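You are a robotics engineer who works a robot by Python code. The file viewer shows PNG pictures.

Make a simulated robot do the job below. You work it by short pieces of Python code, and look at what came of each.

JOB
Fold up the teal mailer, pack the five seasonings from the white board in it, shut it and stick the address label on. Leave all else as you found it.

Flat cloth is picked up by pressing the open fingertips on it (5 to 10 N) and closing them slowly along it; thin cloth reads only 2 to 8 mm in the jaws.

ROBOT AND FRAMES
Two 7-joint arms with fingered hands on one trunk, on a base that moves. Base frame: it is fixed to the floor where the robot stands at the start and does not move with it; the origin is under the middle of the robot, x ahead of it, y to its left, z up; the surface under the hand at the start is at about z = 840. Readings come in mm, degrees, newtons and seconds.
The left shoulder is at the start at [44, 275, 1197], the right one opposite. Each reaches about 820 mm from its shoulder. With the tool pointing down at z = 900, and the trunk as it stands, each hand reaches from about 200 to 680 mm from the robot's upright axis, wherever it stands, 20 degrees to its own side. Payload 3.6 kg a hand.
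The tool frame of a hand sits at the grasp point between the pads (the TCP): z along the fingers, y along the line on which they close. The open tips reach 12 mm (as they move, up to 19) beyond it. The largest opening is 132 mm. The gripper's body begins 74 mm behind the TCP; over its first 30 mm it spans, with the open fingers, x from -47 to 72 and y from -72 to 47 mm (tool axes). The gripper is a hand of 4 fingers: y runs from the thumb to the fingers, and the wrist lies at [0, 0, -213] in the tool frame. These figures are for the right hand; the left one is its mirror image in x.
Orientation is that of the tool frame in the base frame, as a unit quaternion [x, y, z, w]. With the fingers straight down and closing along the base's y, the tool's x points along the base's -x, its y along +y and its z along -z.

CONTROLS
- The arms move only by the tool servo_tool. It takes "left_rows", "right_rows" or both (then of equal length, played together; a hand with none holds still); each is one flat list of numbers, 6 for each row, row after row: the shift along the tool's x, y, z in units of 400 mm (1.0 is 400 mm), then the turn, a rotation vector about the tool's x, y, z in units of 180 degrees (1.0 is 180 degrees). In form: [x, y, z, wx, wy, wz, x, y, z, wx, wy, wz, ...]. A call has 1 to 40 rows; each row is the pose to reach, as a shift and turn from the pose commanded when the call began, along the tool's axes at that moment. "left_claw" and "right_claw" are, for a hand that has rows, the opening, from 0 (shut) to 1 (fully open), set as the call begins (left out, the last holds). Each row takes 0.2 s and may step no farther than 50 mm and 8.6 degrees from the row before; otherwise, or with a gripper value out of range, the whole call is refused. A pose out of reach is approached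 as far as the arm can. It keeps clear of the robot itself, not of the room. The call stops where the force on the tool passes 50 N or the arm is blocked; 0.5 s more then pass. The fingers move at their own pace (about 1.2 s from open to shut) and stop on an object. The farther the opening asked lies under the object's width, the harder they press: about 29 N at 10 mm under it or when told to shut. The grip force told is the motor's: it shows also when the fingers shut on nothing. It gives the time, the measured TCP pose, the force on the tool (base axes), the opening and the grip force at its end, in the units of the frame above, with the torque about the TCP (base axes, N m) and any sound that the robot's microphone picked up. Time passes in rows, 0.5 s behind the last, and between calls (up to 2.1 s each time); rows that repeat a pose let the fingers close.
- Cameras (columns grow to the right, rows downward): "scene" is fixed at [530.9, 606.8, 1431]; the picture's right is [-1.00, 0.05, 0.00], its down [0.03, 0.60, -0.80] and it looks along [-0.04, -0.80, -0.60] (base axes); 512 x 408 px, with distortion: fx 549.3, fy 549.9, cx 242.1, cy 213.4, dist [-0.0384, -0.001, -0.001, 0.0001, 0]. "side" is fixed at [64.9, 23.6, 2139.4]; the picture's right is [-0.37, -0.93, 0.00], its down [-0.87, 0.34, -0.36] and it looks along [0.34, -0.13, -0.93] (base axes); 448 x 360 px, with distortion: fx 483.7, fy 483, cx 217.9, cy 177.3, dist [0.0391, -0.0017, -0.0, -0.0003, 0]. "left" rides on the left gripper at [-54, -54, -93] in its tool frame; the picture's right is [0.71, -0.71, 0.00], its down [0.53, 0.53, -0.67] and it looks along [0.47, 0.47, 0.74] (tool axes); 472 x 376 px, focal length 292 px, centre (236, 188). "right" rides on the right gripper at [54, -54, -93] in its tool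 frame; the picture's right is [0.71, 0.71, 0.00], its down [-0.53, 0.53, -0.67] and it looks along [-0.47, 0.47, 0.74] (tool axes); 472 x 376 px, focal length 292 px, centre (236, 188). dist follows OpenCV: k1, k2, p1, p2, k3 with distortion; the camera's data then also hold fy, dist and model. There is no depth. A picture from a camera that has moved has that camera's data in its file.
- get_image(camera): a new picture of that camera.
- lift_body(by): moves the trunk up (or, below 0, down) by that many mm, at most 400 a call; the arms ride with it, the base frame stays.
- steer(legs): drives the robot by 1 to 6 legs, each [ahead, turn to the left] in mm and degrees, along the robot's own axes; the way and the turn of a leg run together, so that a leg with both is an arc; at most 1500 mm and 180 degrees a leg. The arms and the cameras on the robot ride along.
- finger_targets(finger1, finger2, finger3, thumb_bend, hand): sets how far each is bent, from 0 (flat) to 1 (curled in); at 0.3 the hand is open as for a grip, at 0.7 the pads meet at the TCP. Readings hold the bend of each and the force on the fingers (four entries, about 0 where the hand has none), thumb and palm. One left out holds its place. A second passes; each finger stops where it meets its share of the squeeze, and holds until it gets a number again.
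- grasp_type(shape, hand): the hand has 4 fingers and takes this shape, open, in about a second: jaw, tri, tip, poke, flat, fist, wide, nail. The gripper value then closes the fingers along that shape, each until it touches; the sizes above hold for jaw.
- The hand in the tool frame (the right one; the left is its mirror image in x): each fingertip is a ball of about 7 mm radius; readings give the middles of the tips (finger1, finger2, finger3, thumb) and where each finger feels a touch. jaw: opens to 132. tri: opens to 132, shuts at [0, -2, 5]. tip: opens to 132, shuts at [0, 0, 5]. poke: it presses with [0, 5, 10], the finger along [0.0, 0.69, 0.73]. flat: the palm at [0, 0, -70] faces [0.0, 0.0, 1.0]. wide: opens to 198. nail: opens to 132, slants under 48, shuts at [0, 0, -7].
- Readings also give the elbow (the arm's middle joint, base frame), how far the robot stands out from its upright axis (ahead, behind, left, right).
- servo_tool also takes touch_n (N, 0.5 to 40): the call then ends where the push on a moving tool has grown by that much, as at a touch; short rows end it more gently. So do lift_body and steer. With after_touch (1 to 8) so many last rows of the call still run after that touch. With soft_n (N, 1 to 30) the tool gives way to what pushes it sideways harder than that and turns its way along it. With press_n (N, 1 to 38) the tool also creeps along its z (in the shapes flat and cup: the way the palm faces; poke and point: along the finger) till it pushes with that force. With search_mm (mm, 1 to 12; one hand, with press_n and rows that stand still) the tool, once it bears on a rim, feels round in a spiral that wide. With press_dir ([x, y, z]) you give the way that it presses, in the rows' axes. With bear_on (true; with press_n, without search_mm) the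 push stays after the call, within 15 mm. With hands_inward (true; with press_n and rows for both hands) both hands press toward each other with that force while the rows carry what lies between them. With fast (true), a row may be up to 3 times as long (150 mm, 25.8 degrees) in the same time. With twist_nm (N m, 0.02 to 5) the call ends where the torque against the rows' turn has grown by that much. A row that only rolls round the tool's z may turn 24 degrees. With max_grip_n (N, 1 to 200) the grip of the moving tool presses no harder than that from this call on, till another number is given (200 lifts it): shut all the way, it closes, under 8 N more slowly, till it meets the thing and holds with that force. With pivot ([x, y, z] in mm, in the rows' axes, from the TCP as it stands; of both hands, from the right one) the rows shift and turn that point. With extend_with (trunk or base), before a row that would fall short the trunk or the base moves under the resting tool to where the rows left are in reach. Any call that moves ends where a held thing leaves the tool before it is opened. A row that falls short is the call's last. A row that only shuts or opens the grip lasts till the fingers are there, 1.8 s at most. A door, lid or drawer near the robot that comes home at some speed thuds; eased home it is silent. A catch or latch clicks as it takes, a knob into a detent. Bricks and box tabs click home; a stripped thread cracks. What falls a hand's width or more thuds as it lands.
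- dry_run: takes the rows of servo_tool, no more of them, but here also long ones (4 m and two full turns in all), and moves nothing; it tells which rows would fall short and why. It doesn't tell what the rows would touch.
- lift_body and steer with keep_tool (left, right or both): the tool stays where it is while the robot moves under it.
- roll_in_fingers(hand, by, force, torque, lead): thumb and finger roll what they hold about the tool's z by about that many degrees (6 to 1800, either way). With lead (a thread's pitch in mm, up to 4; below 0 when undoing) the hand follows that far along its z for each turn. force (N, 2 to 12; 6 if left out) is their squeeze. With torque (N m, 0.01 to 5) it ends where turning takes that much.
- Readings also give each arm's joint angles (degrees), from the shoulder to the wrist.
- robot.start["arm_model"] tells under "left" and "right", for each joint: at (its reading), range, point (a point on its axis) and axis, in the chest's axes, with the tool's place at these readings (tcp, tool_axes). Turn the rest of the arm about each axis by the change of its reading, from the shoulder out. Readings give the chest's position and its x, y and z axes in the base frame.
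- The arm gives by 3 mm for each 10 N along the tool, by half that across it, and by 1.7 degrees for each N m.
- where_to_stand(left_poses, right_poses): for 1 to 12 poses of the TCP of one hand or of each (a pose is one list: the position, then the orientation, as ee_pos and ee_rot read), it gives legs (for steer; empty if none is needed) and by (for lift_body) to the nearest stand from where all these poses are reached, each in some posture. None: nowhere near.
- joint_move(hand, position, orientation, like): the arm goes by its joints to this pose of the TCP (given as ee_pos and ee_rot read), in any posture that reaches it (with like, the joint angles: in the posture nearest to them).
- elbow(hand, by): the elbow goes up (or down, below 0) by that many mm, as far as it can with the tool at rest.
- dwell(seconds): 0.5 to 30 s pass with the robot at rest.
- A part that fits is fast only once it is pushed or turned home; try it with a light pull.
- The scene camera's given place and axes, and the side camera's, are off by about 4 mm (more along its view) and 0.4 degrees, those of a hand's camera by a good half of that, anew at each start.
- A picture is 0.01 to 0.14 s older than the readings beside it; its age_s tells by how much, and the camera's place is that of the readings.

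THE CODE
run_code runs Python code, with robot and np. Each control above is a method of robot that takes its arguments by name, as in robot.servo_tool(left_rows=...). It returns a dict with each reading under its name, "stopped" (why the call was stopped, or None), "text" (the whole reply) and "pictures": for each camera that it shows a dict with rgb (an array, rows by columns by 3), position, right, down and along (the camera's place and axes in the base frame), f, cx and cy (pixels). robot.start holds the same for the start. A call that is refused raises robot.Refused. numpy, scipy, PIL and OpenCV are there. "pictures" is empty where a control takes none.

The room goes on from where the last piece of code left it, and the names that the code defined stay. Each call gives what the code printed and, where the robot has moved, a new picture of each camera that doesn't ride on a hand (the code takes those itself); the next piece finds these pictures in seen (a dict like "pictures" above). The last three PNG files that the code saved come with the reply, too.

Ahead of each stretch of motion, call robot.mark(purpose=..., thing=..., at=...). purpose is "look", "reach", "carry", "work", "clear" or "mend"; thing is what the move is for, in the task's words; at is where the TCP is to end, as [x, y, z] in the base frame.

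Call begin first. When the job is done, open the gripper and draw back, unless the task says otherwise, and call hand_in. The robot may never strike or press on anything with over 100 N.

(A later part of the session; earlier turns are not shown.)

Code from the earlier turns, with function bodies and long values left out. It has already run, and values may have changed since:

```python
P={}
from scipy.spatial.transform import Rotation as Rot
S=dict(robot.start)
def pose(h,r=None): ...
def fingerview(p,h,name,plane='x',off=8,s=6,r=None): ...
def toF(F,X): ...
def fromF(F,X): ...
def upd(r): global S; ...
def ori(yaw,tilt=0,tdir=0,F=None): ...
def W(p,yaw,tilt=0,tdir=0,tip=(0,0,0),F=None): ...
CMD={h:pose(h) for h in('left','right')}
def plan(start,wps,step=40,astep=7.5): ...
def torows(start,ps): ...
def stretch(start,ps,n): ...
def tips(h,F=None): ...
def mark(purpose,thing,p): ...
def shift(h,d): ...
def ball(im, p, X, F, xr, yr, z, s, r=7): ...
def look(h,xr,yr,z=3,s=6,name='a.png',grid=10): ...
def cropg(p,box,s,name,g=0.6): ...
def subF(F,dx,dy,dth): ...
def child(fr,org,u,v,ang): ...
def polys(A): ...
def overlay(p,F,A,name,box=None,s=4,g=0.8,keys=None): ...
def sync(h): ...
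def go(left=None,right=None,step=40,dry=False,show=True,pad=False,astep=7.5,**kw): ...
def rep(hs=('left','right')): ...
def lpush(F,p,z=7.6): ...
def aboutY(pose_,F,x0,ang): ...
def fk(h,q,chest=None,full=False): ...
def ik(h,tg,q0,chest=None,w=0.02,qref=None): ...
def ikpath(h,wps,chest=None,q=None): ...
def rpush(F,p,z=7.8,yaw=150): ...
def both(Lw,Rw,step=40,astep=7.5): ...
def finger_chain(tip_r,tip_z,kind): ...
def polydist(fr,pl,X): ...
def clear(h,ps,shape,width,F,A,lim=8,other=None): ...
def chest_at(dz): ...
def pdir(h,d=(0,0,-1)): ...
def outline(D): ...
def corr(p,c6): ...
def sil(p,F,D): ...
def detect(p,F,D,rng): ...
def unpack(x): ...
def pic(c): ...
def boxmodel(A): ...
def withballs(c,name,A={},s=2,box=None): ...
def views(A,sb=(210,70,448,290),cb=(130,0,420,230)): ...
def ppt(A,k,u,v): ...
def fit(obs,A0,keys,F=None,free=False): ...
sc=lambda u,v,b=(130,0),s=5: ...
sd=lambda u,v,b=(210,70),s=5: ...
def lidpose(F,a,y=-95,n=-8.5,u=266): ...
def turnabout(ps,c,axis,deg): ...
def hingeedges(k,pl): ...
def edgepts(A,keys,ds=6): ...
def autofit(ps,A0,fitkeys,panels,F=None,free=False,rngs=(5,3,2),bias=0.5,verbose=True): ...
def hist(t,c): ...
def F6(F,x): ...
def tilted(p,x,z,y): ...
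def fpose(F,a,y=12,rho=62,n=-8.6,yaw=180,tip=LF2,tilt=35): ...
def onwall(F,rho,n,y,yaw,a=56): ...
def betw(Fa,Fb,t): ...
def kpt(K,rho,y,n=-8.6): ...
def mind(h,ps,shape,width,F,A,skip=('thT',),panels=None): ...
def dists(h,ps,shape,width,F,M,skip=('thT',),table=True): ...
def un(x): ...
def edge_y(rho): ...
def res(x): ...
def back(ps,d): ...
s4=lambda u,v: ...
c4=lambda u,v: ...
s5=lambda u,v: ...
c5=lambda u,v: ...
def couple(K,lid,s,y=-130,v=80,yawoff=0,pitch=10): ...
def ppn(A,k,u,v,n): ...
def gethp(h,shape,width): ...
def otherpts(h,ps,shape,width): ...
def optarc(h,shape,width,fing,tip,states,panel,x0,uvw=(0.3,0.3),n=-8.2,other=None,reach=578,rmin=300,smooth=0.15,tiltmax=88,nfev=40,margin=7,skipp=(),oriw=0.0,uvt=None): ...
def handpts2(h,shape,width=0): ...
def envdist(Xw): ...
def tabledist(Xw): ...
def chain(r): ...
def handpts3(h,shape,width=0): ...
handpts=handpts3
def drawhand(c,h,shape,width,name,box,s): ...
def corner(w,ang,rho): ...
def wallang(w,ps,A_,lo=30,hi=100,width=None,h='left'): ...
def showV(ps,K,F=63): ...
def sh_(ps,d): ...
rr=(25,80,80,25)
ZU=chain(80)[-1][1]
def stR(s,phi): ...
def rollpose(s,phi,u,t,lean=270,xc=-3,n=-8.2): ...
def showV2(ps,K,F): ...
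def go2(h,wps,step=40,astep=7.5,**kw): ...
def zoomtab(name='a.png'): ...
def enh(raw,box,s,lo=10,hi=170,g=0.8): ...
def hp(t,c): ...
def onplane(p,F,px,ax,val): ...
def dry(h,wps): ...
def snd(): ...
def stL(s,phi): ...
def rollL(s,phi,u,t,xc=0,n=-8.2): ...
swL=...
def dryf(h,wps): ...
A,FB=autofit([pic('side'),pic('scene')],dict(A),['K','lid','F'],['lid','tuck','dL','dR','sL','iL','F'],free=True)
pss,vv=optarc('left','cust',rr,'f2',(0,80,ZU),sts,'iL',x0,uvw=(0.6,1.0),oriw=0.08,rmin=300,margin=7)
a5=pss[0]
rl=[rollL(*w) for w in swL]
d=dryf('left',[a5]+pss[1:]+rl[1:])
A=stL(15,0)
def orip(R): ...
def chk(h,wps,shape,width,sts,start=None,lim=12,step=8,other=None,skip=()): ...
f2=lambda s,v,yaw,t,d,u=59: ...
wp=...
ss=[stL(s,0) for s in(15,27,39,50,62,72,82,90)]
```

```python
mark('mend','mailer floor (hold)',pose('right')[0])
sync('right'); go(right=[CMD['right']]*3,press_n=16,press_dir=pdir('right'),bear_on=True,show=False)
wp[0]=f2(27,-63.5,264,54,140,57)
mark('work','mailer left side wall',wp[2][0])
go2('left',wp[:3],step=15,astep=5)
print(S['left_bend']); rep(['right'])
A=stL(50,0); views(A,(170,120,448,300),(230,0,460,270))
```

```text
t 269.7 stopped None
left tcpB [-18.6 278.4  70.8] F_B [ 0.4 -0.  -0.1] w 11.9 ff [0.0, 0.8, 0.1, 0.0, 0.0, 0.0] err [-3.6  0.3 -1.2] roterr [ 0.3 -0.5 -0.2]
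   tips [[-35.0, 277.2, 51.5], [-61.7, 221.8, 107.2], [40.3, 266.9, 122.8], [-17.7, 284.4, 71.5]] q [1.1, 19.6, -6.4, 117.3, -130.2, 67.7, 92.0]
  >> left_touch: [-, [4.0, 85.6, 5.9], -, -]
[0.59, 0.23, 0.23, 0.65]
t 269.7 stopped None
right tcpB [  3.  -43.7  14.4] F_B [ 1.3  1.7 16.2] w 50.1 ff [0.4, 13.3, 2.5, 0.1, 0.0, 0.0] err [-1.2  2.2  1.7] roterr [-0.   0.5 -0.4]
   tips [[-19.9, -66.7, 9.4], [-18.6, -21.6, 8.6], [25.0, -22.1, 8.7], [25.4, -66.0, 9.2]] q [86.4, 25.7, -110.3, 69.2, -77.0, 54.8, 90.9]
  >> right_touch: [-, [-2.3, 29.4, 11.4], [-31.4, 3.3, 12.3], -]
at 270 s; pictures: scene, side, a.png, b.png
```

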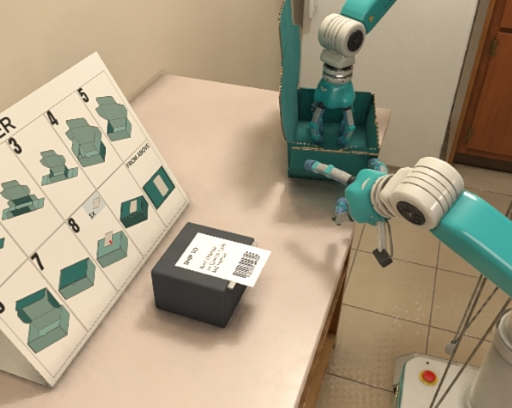

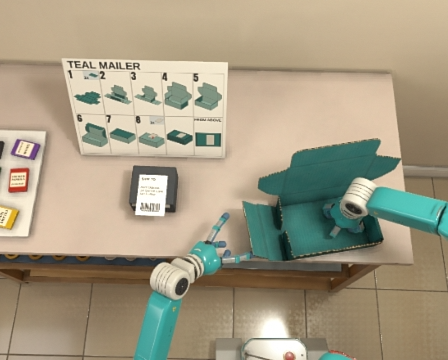

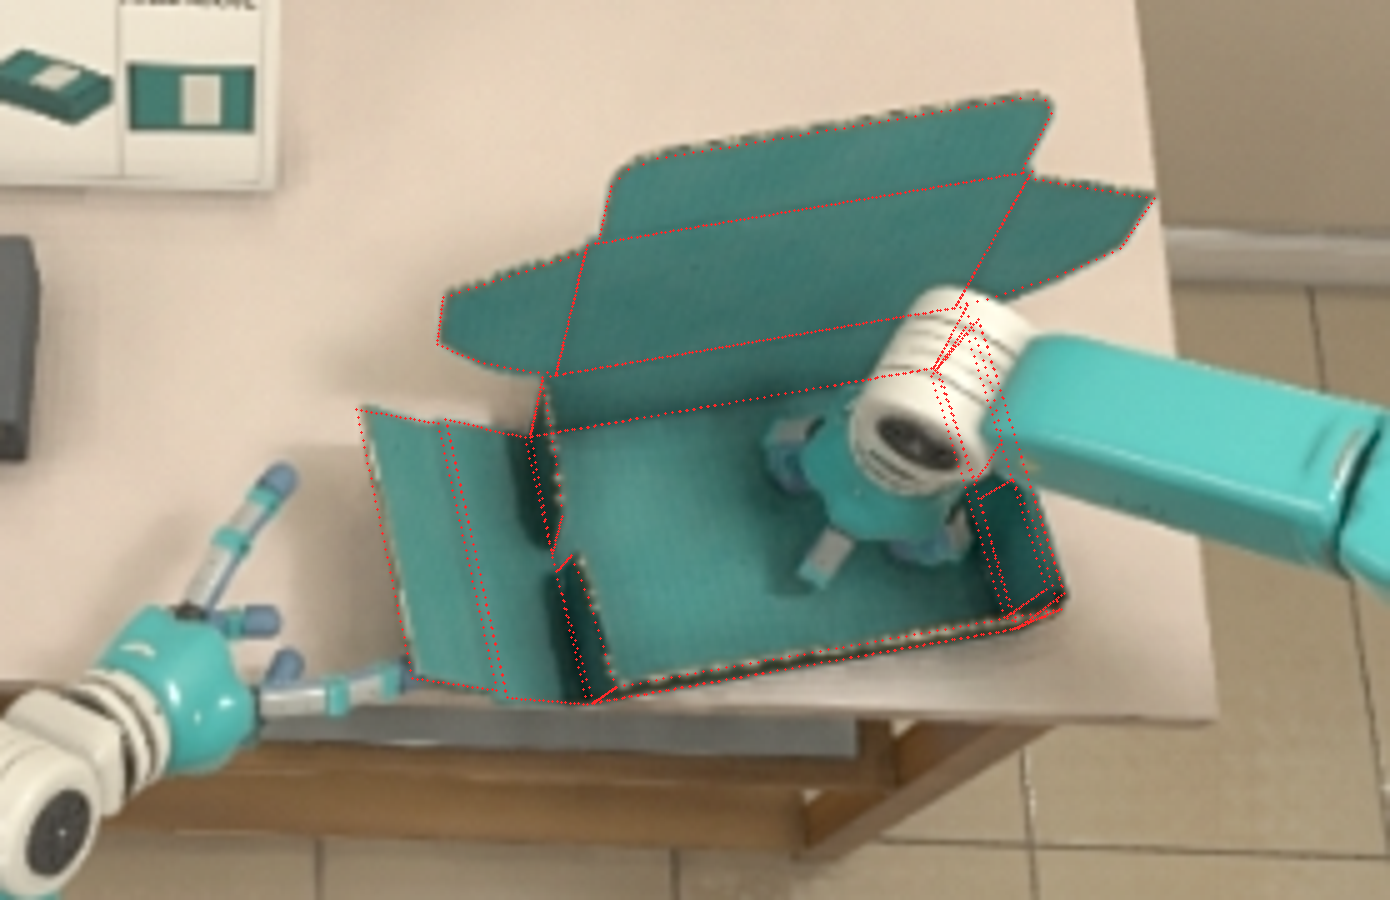

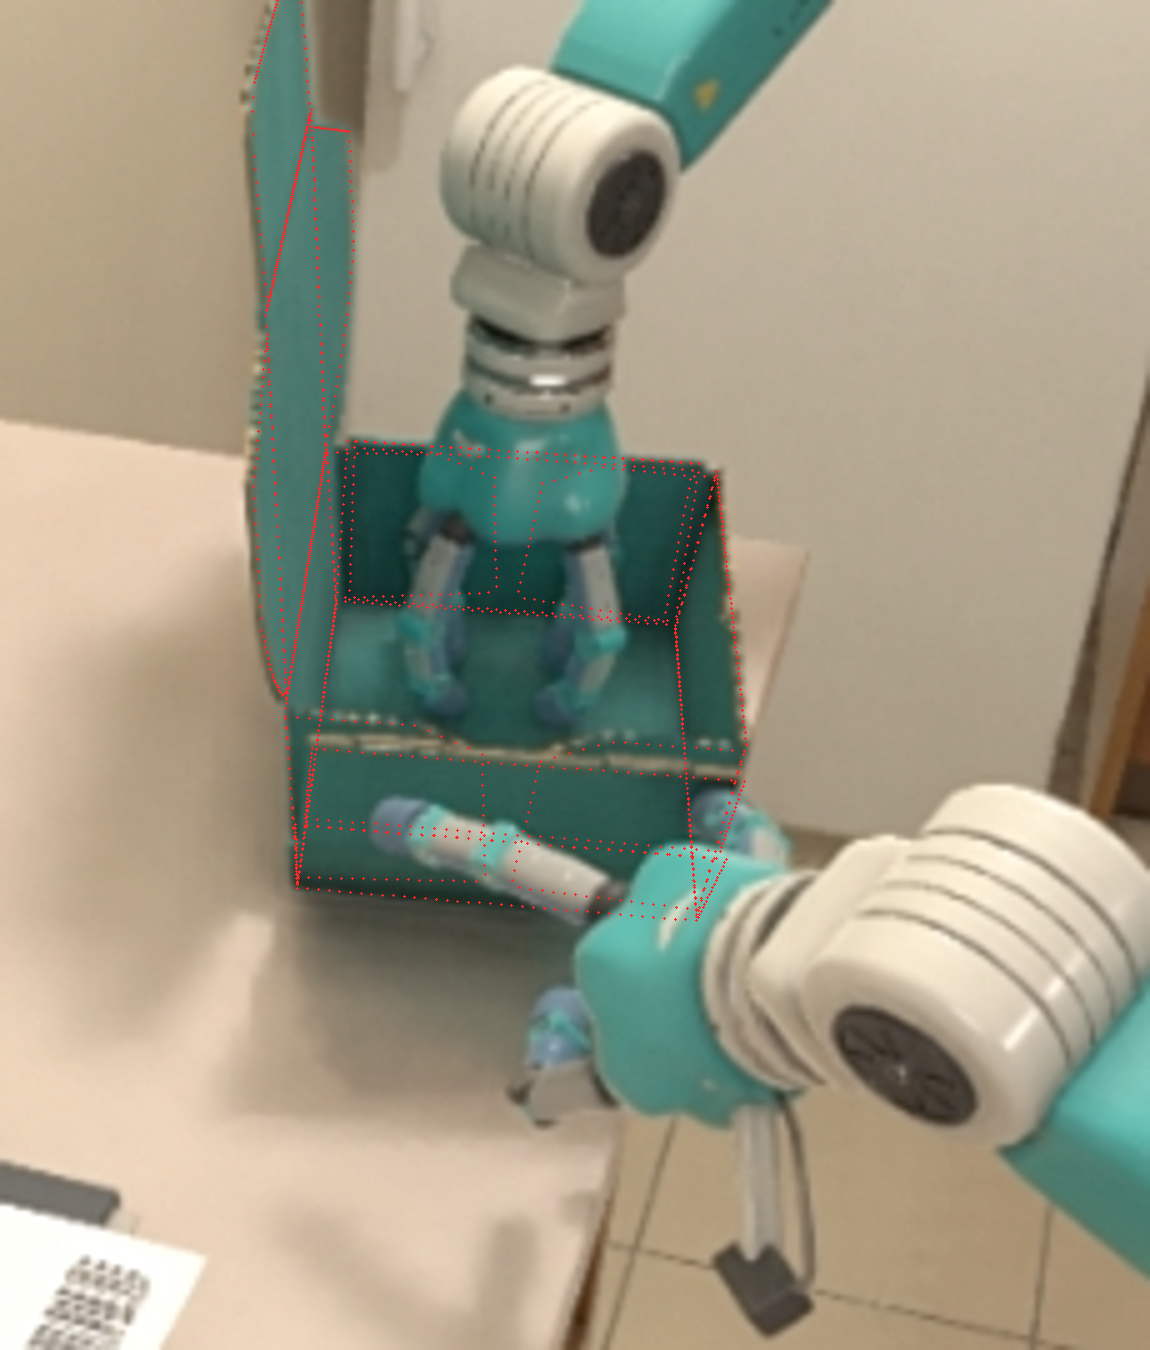

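```python
mark('work','mailer left side wall and inner wall',rl[5][0])
r=upd(robot.finger_targets(hand='left',thumb_bend=0.59))
go2('left',[sh_(q,[1.5,0,0]) for q in wp[3:]+rl[3:6]],step=15,astep=6)
print(S['left_bend']); rep(['right'])
A=stL(90,75); views(A,(170,120,448,300),(230,0,460,270)); pic('left'); withballs('left','c.png',A,2)
```

```text
t 274.6 stopped None
left tcpB [ -1.  119.6  88.9] F_B [-1.9  0.7  2.6] w 19.9 ff [0.0, 0.0, 2.1, 0.1, 0.1, 0.0] err [-2.5  1.1  1.2] roterr [ 0.1 -0.9 -0.2]
   tips [[-18.8, 133.4, 77.4], [-60.9, 65.5, 113.4], [56.7, 65.7, 111.6], [16.2, 134.1, 78.2]] q [43.7, 12.9, -32.2, 87.9, -132.2, 94.2, 105.6]
  >> left_touch: [-, -, [82.8, 0.2, 6.0], -]
[0.59, 0.19, 0.21, 0.59]
t 274.6 stopped None
right tcpB [  3.7 -45.8  16.7] F_B [ 2.  -1.1 16.3] w 49.7 ff [0.0, 9.1, 7.2, 0.0, 0.0, 0.0] err [-0.5  0.1  4. ] roterr [-0.1  0.4  0.1]
   tips [[-19.0, -69.0, 11.6], [-19.6, -23.9, 11.0], [26.5, -21.6, 11.0], [26.3, -67.9, 11.6]] q [86.5, 25.9, -110.4, 69.5, -77.3, 54.6, 91.0]
  >> right_touch: [-, [-0.4, 31.8, 12.9], [-32.2, 2.7, 12.6], -]
at 275 s; pictures: scene, side, a.png, b.png, c.png
```

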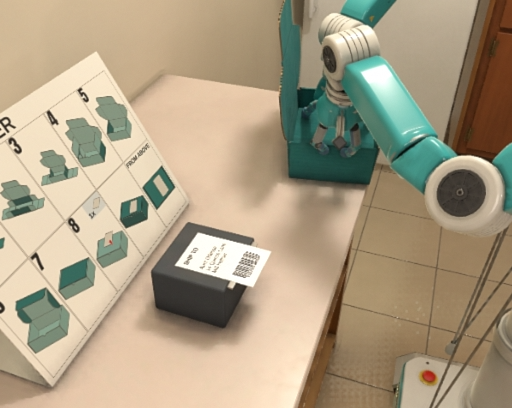

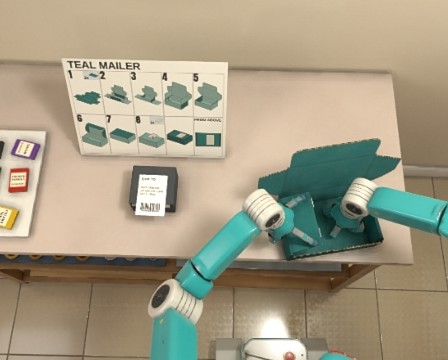

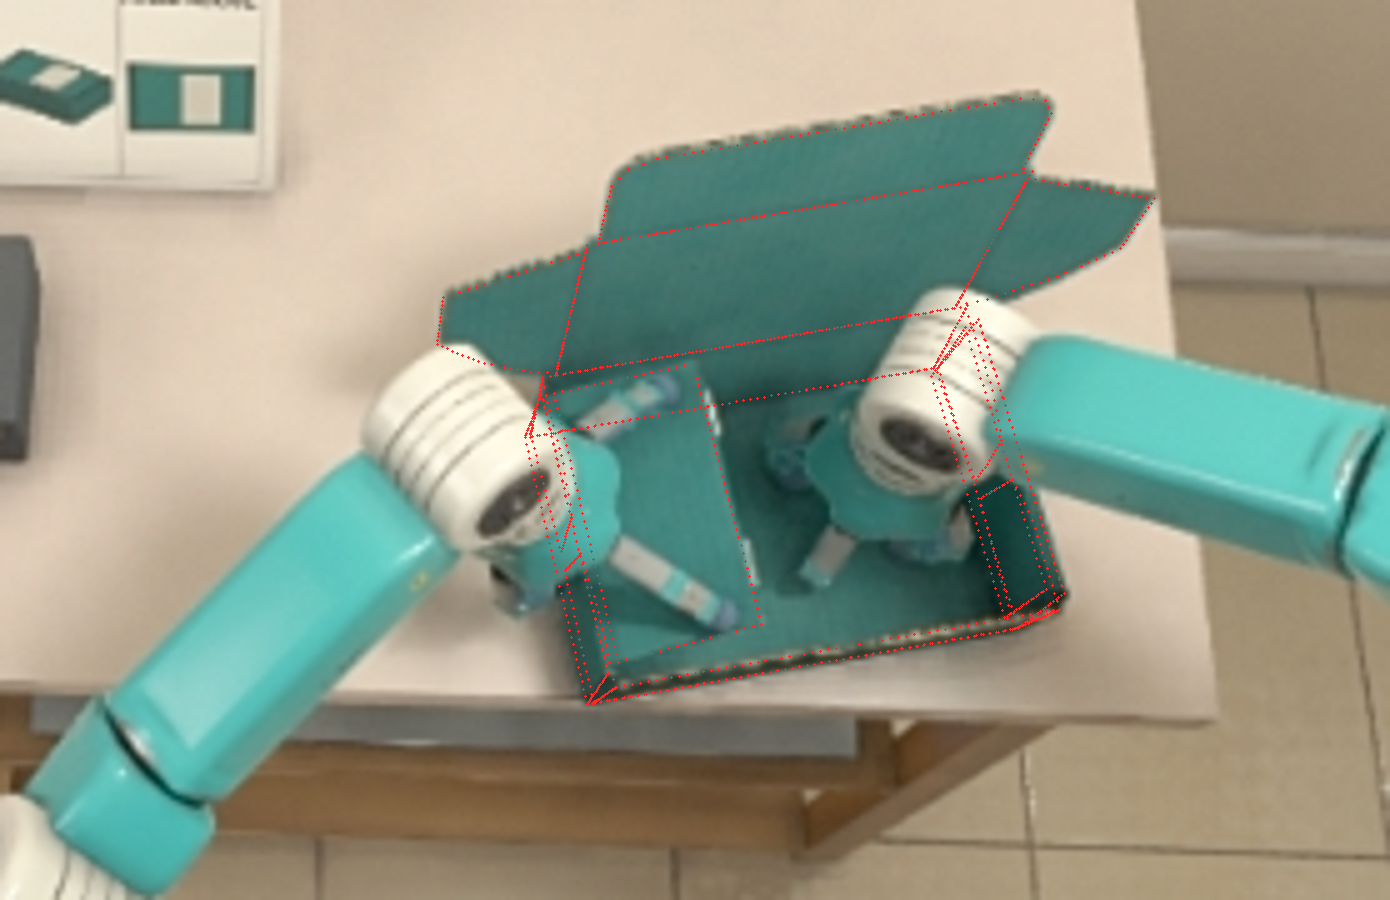

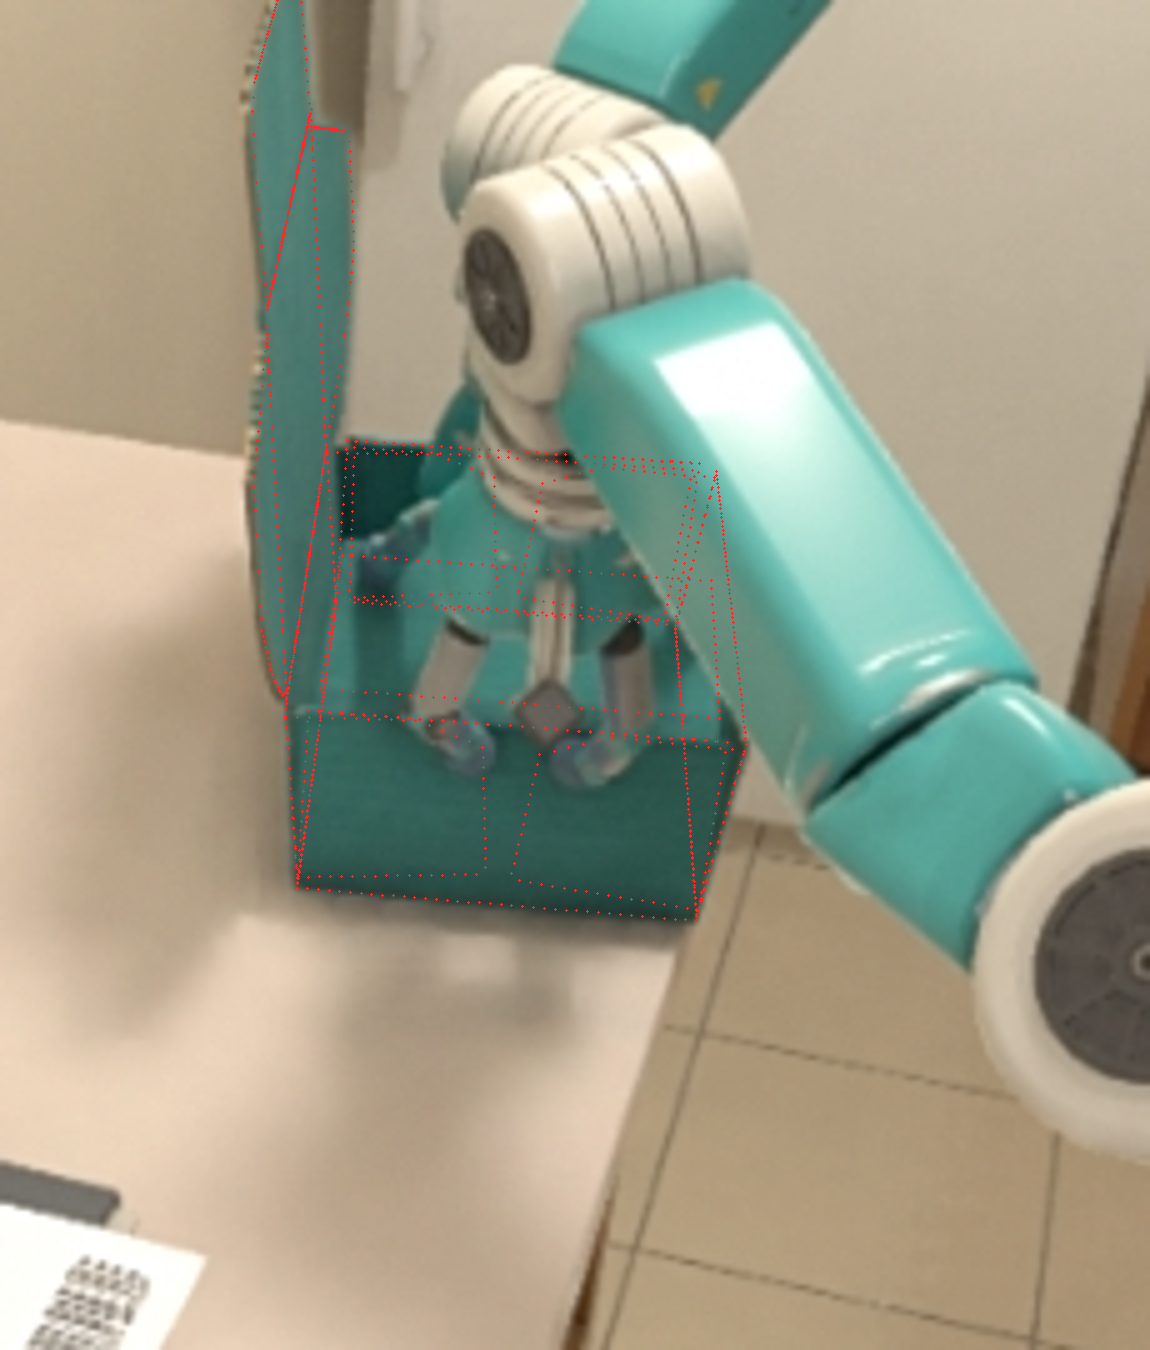

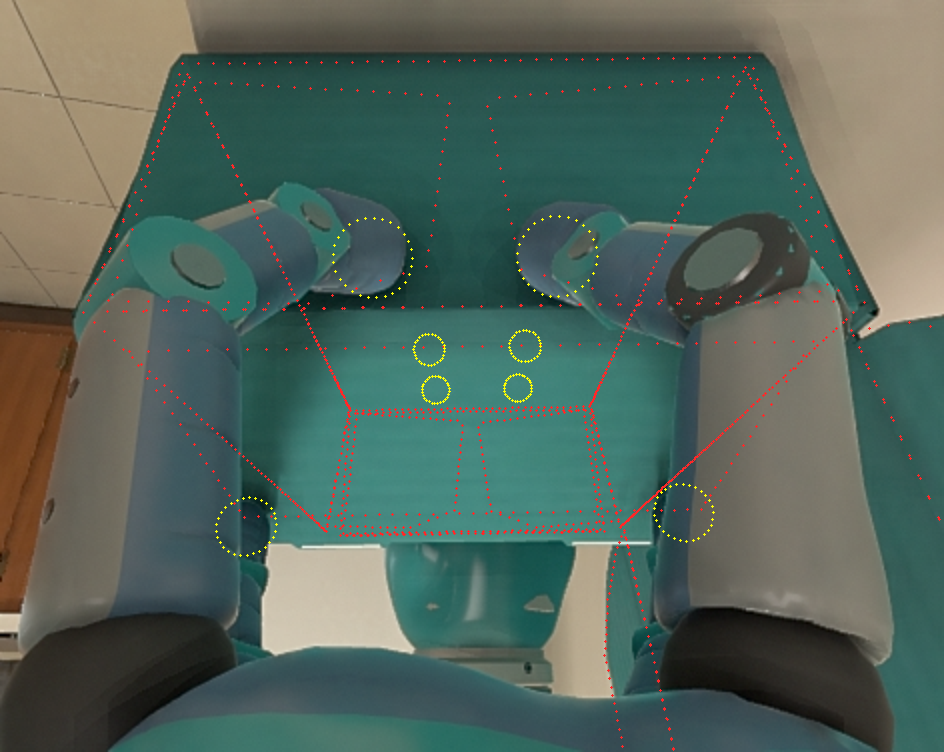

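```python
wpl=[sh_(q,[1.5,0,0]) for q in rl[6:]]
d=dryf('left',wpl); print(d)
if 'every' in d:
    mark('work','mailer left inner wall',wpl[-1][0])
    go2('left',wpl,step=12,astep=6)
    print(S['left_bend'])
    A=stL(90,138); views(A,(170,120,448,300),(230,0,460,270))
    tp=tips('left')
    if abs(tp[1][1]-60)<8 and abs(tp[2][1]-60)<8 and max(S['left_finger forces'][1:3])>0.8:
        r=go(left=[shift('left',[0,1,0])]*8,left_claw=0.0,max_grip_n=20); print(S['left_bend'],S['left_gripper_force']); snd()
```

```text
every row is in reach
t 276.6 stopped None
left tcpB [ -1.4 117.8  39.3] F_B [-0.6 -0.3  2.4] w 19.9 ff [0.0, 0.1, 1.7, 0.1, 0.0, 0.1] err [-2.9  0.1 -0. ] roterr [-0.2 -0.9 -0.4]
   tips [[-19.3, 134.9, 33.7], [-61.7, 58.6, 41.7], [56.3, 59.5, 40.6], [15.7, 135.4, 34.8]] q [55.4, 9.0, -49.0, 70.4, -133.2, 97.1, 111.5]
  >> left_touch: [-, -, [79.9, -1.4, 3.4], -]
[0.59, 0.19, 0.21, 0.59]
t 278.7 stopped None
left tcpB [ -1.2 119.6  40.8] F_B [ 2.2 -3.7  4.8] w 0.2 ff [1.2, 13.2, 18.3, 0.1, 24.4, 0.0] err [-2.7  0.9  1.5] roterr [ 1.7 -1.1  0. ]
   tips [[-15.0, 132.8, 67.3], [-16.7, 104.1, 71.0], [10.7, 105.9, 74.9], [6.6, 126.9, 31.8]] q [56.5, 8.3, -49.6, 69.0, -133.5, 98.3, 111.9]
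  >> left_touch: [[-12.1, 4.4, -23.8], [-4.3, 11.7, -28.5], [10.3, -4.3, -34.6], [1.1, -7.7, 10.2]]
[0.77, 0.79, 0.82, 0.84] 0.1
['time: 278.7', 'stops so far: 1, the hardest at 54 N']
at 279 s; pictures: scene, side, a.png, b.png
```

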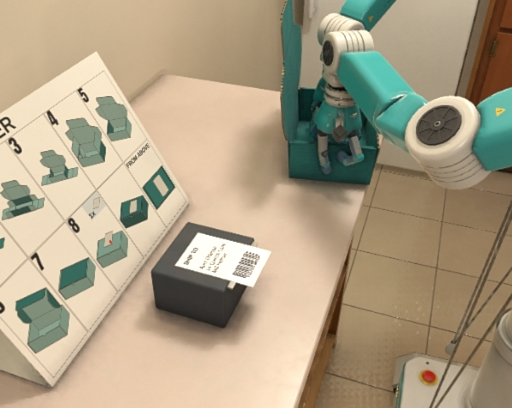

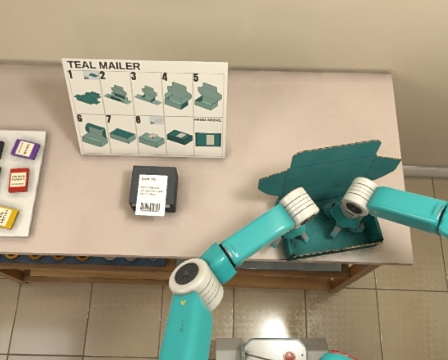

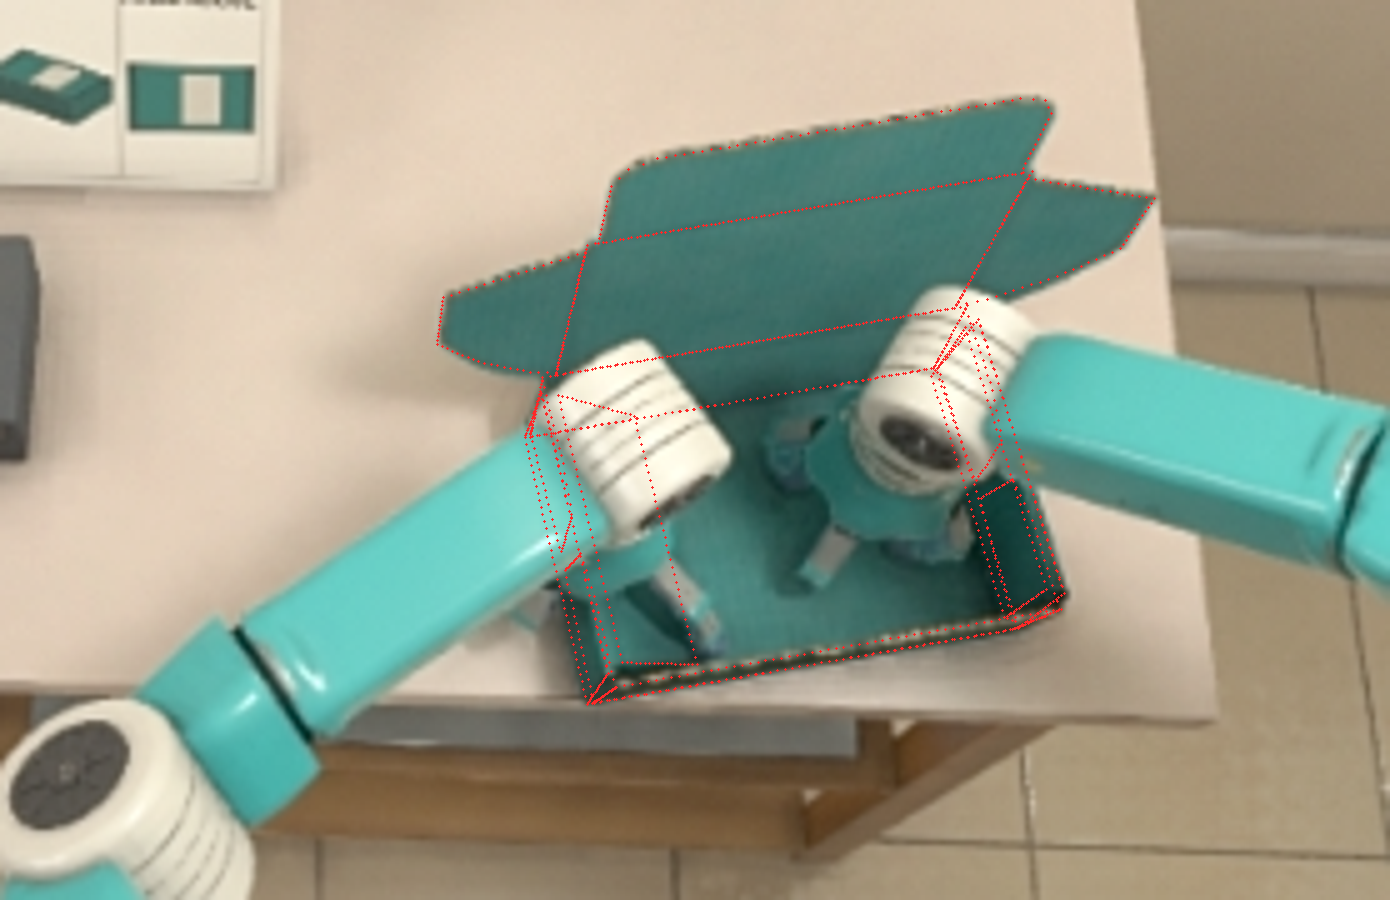

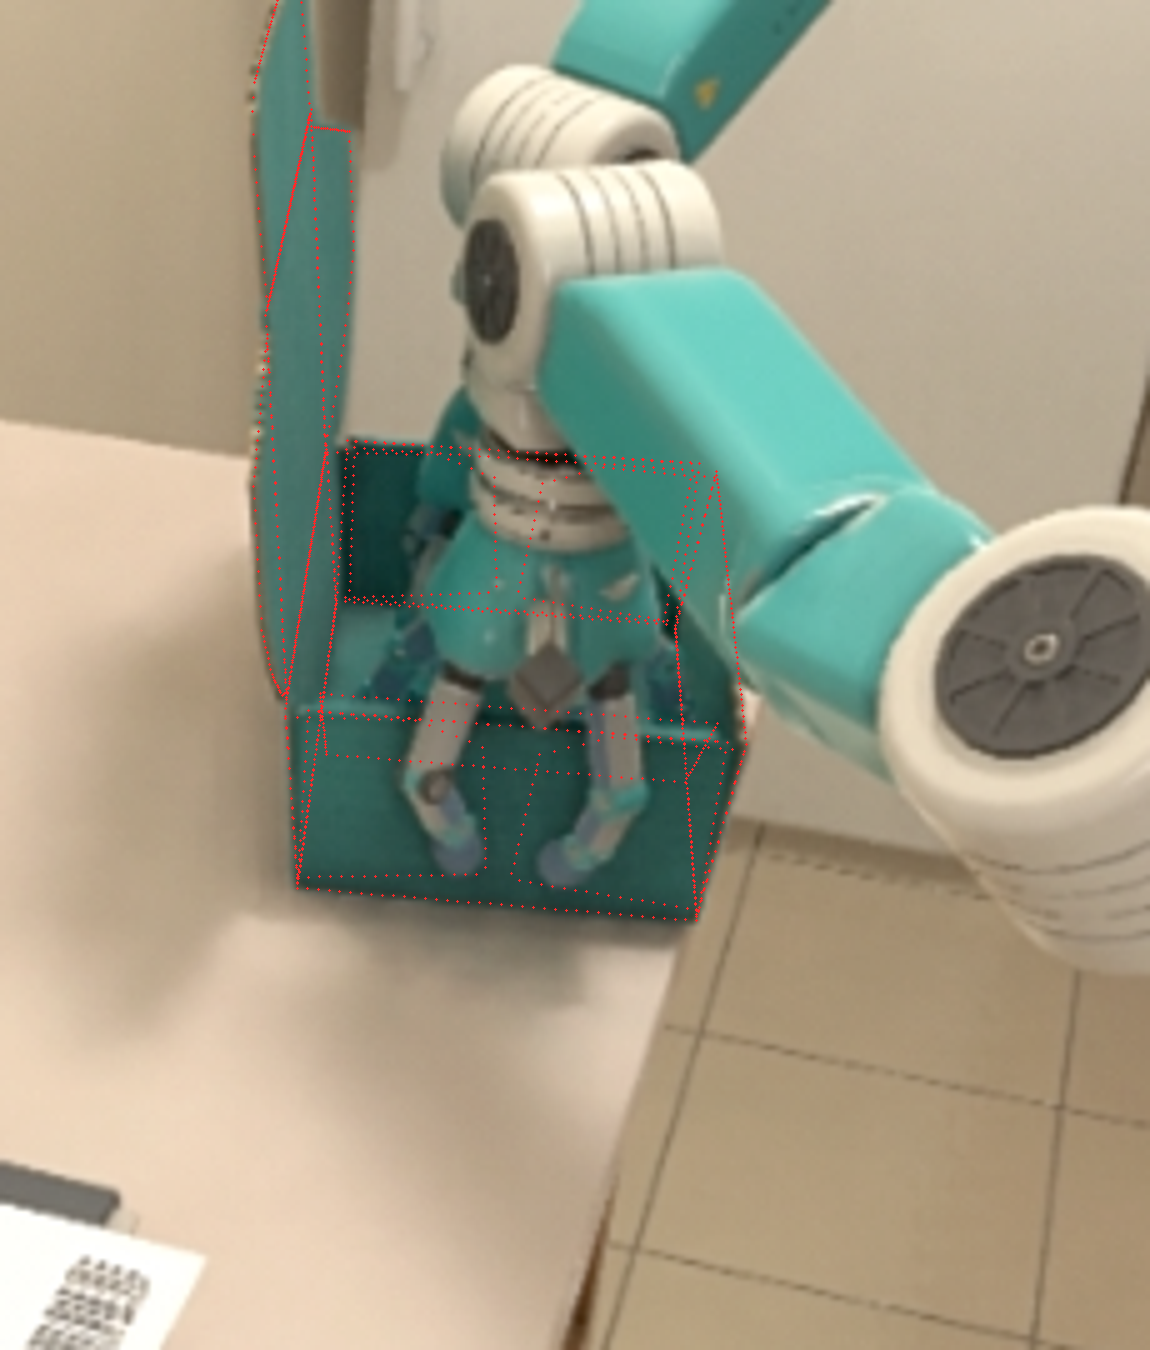

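```python
print(S['left_shape'])
A=stL(90,178); views(A,(170,120,448,300),(230,0,460,270)); pic('right'); withballs('right','c.png',A,2)
enh(P['right'],(130,230,340,376),5,5,150).save('b.png')
```

```text
poke
at 279 s; pictures: a.png, c.png, b.png
```

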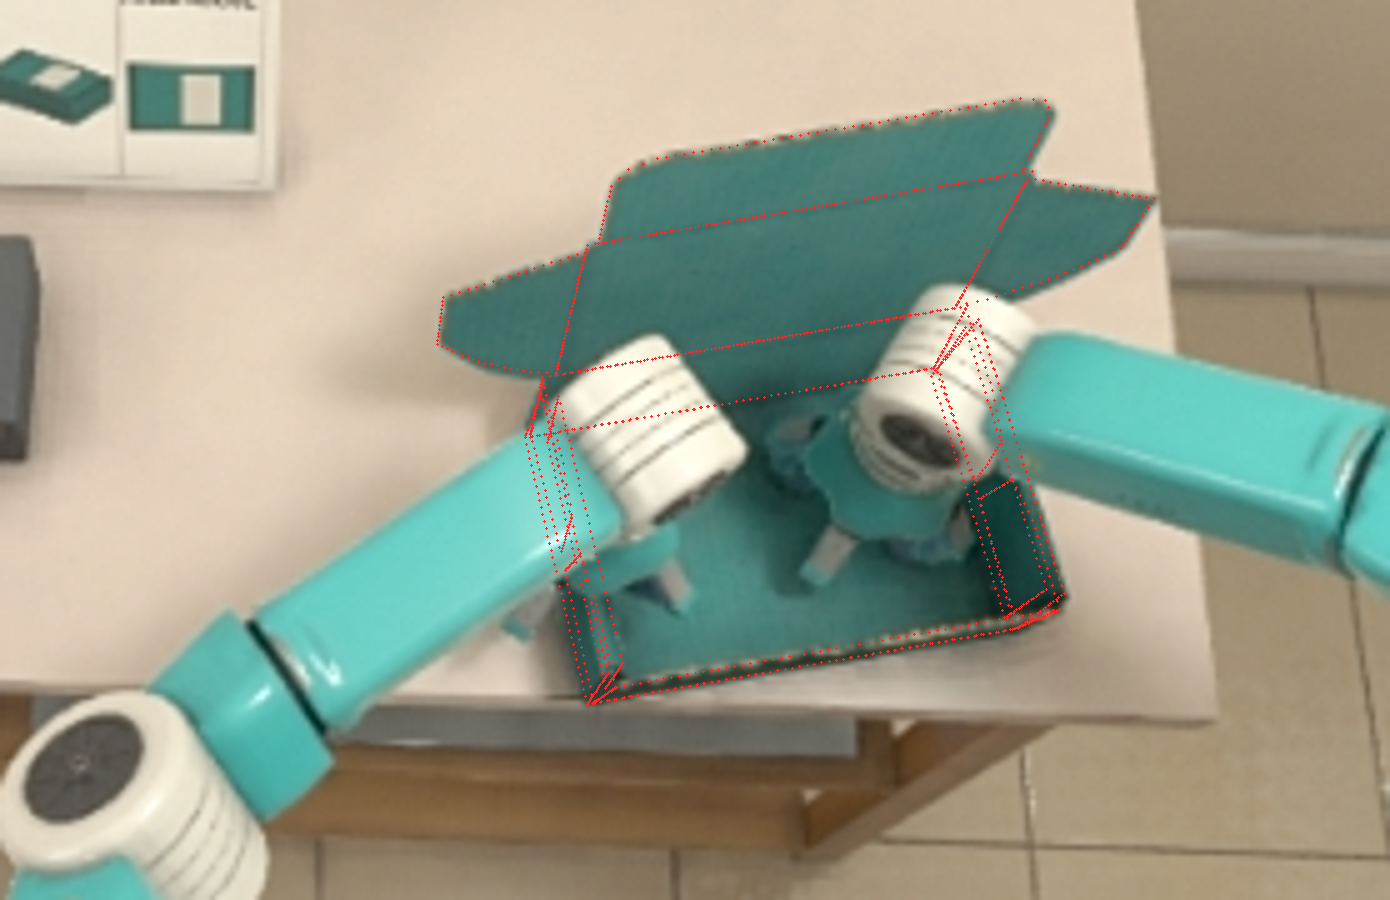

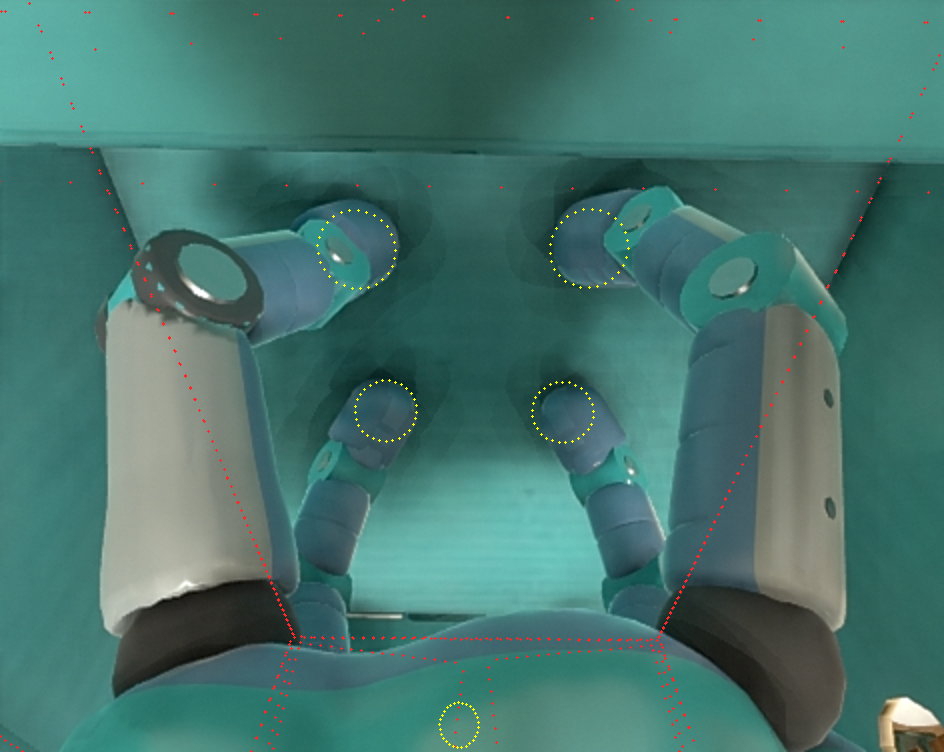

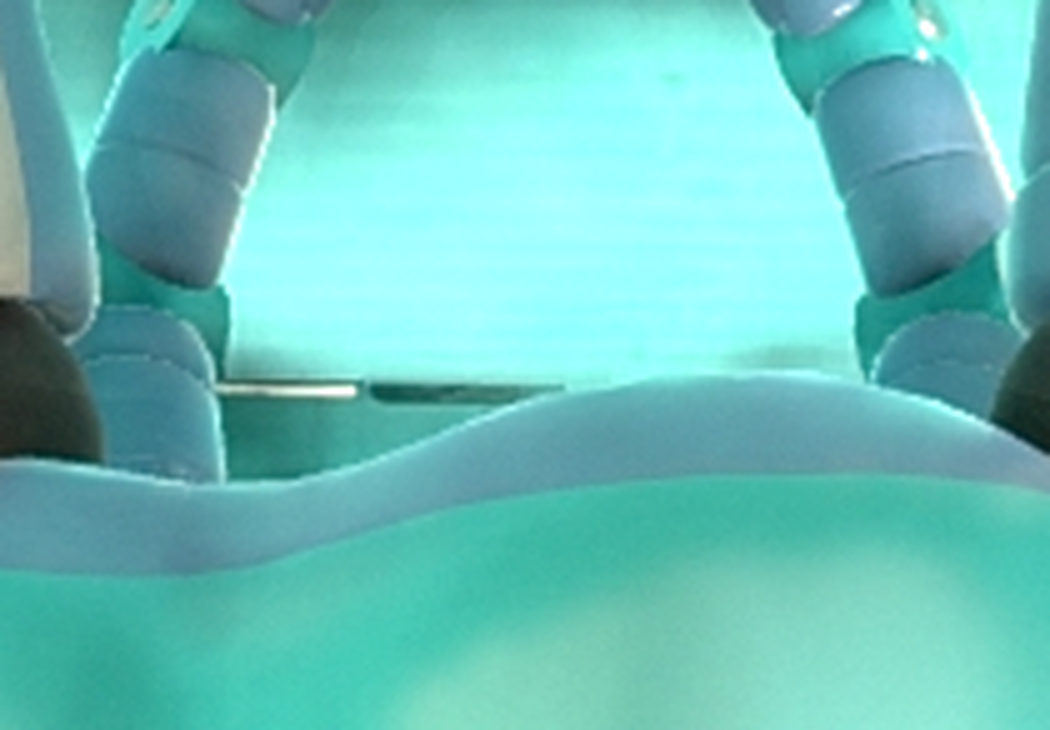

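```python
mark('mend','mailer left inner wall',pose('left')[0])
r=upd(robot.finger_targets(hand='left',finger1=0.65,thumb_bend=0.65,finger2=0.66,finger3=0.66)); print(S['left_bend'],S['left_fingertips']); snd()
rep()
pic('right'); withballs('right','c.png',A,2)
enh(P['right'],(130,230,340,376),5,5,200).save('b.png')
```

```text
[0.72, 0.76, 0.78, 0.31] [[-20.5, 0.0, -19.6], [-0.2, 18.4, -24.0], [18.3, 0.8, -27.0], [0.1, -30.4, 12.8]]
['time: 279.9', 'stops so far: 1, the hardest at 54 N']
t 279.9 stopped None
left tcpB [ -1.6 114.7  45.3] F_B [-0.1 -4.7 10.2] w 33.5 ff [10.6, 8.0, 8.5, 0.0, 0.0, 0.1] err [-3.1 -4.   6. ] roterr [ 0.  -0.7 -0.8]
   tips [[-16.2, 129.4, 64.7], [-15.3, 102.0, 69.1], [10.2, 101.0, 72.4], [20.4, 135.9, 32.8]] q [56.1, 8.8, -48.9, 70.1, -132.8, 97.8, 111.2]
right tcpB [  3.3 -45.9  16.7] F_B [ 1.   0.5 16.4] w 49.5 ff [0.0, 14.9, 1.9, 0.1, 0.0, 0.1] err [-1.  0.  4.] roterr [ 0.1  0.6 -0.1]
   tips [[-19.6, -68.9, 11.7], [-20.0, -23.3, 10.6], [25.8, -22.6, 11.6], [25.7, -68.1, 11.5]] q [86.3, 25.7, -110.1, 68.9, -76.7, 55.1, 90.5]
  >> left_touch: [[-15.1, 3.8, -15.4], [-4.3, 11.8, -20.3], [10.7, -3.8, -23.7], -]
  >> right_touch: [-, [-1.8, 32.3, 13.3], [-32.2, 2.3, 13.2], -]
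at 280 s; pictures: scene, side, c.png, b.png
```

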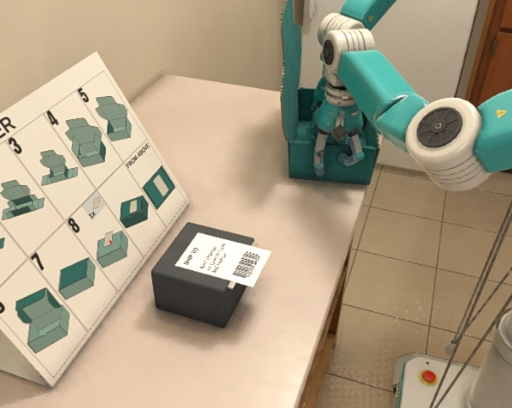

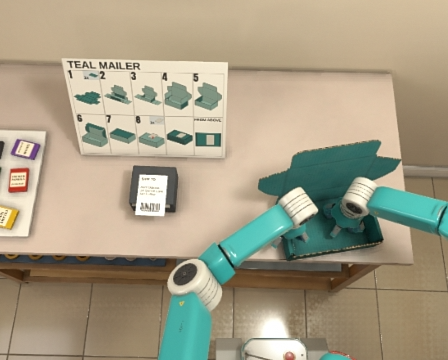

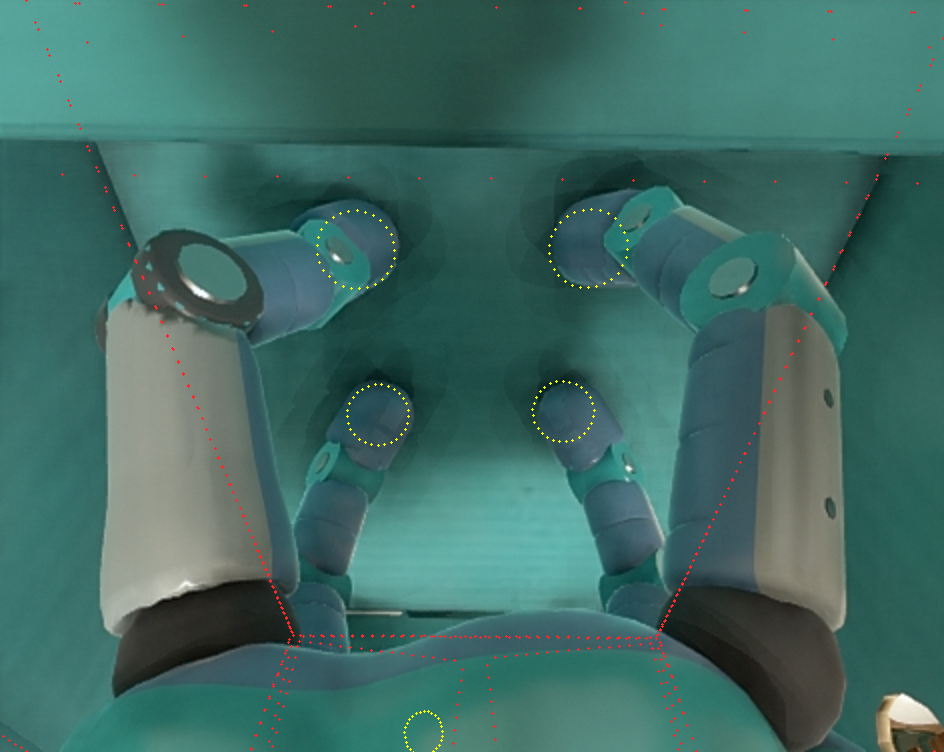

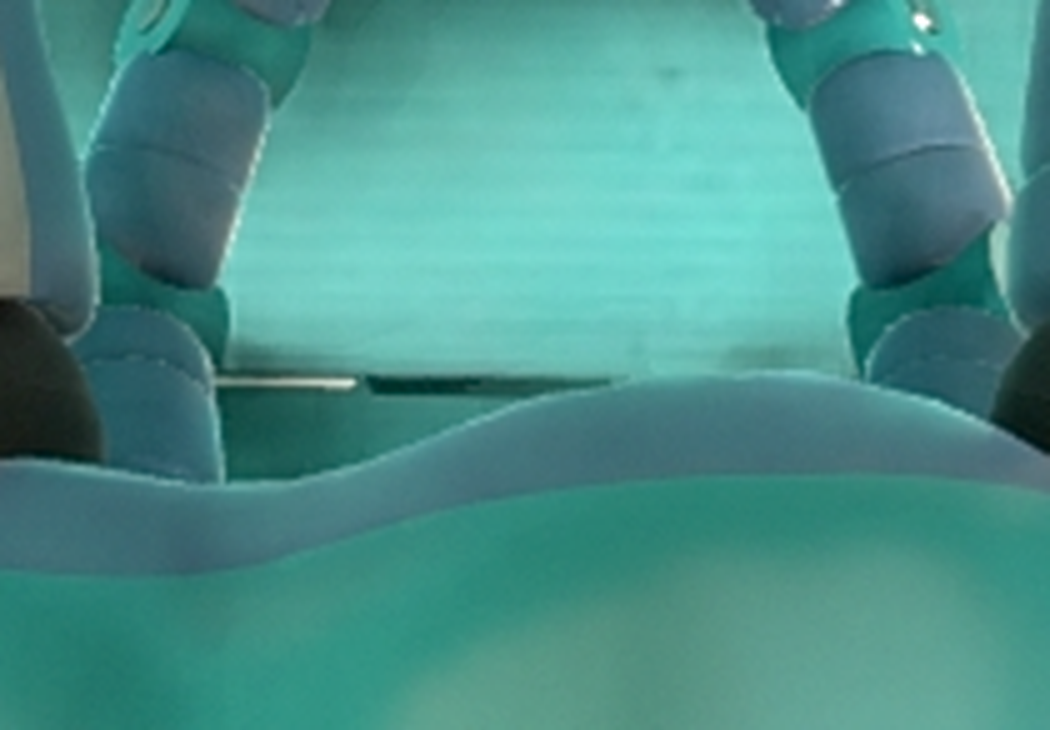

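```python
r=upd(robot.finger_targets(hand='left',finger1=0.63,thumb_bend=0.63,finger2=0.46,finger3=0.46)); print(S['left_bend'],S['left_fingertips']); snd()
rep(['left'])
pic('right'); enh(P['right'],(130,230,340,376),5,5,200).save('b.png')
```

```text
[0.74, 0.61, 0.61, 0.33] [[-15.0, 0.1, -14.3], [-0.7, 31.5, -15.4], [32.2, 0.0, -16.4], [0.3, -25.7, 9.5]]
['time: 281.2', 'stops so far: 1, the hardest at 54 N']
t 281.2 stopped None
left tcpB [ -1.3 118.7  40. ] F_B [-1.1  0.2  2.2] w 23.3 ff [2.4, 2.4, 0.1, 0.0, 0.1, 0.0] err [-2.8 -0.   0.7] roterr [ 0.2 -0.6 -0.1]
   tips [[-12.1, 129.2, 54.2], [-24.3, 96.9, 55.1], [21.3, 95.8, 56.6], [17.2, 136.6, 30.8]] q [55.5, 9.0, -49.0, 69.9, -133.0, 97.4, 111.4]
  >> left_touch: [[-8.5, 4.3, -8.8], [-3.7, 26.5, -8.8], -, -]
at 281 s; pictures: scene, side, b.png
```

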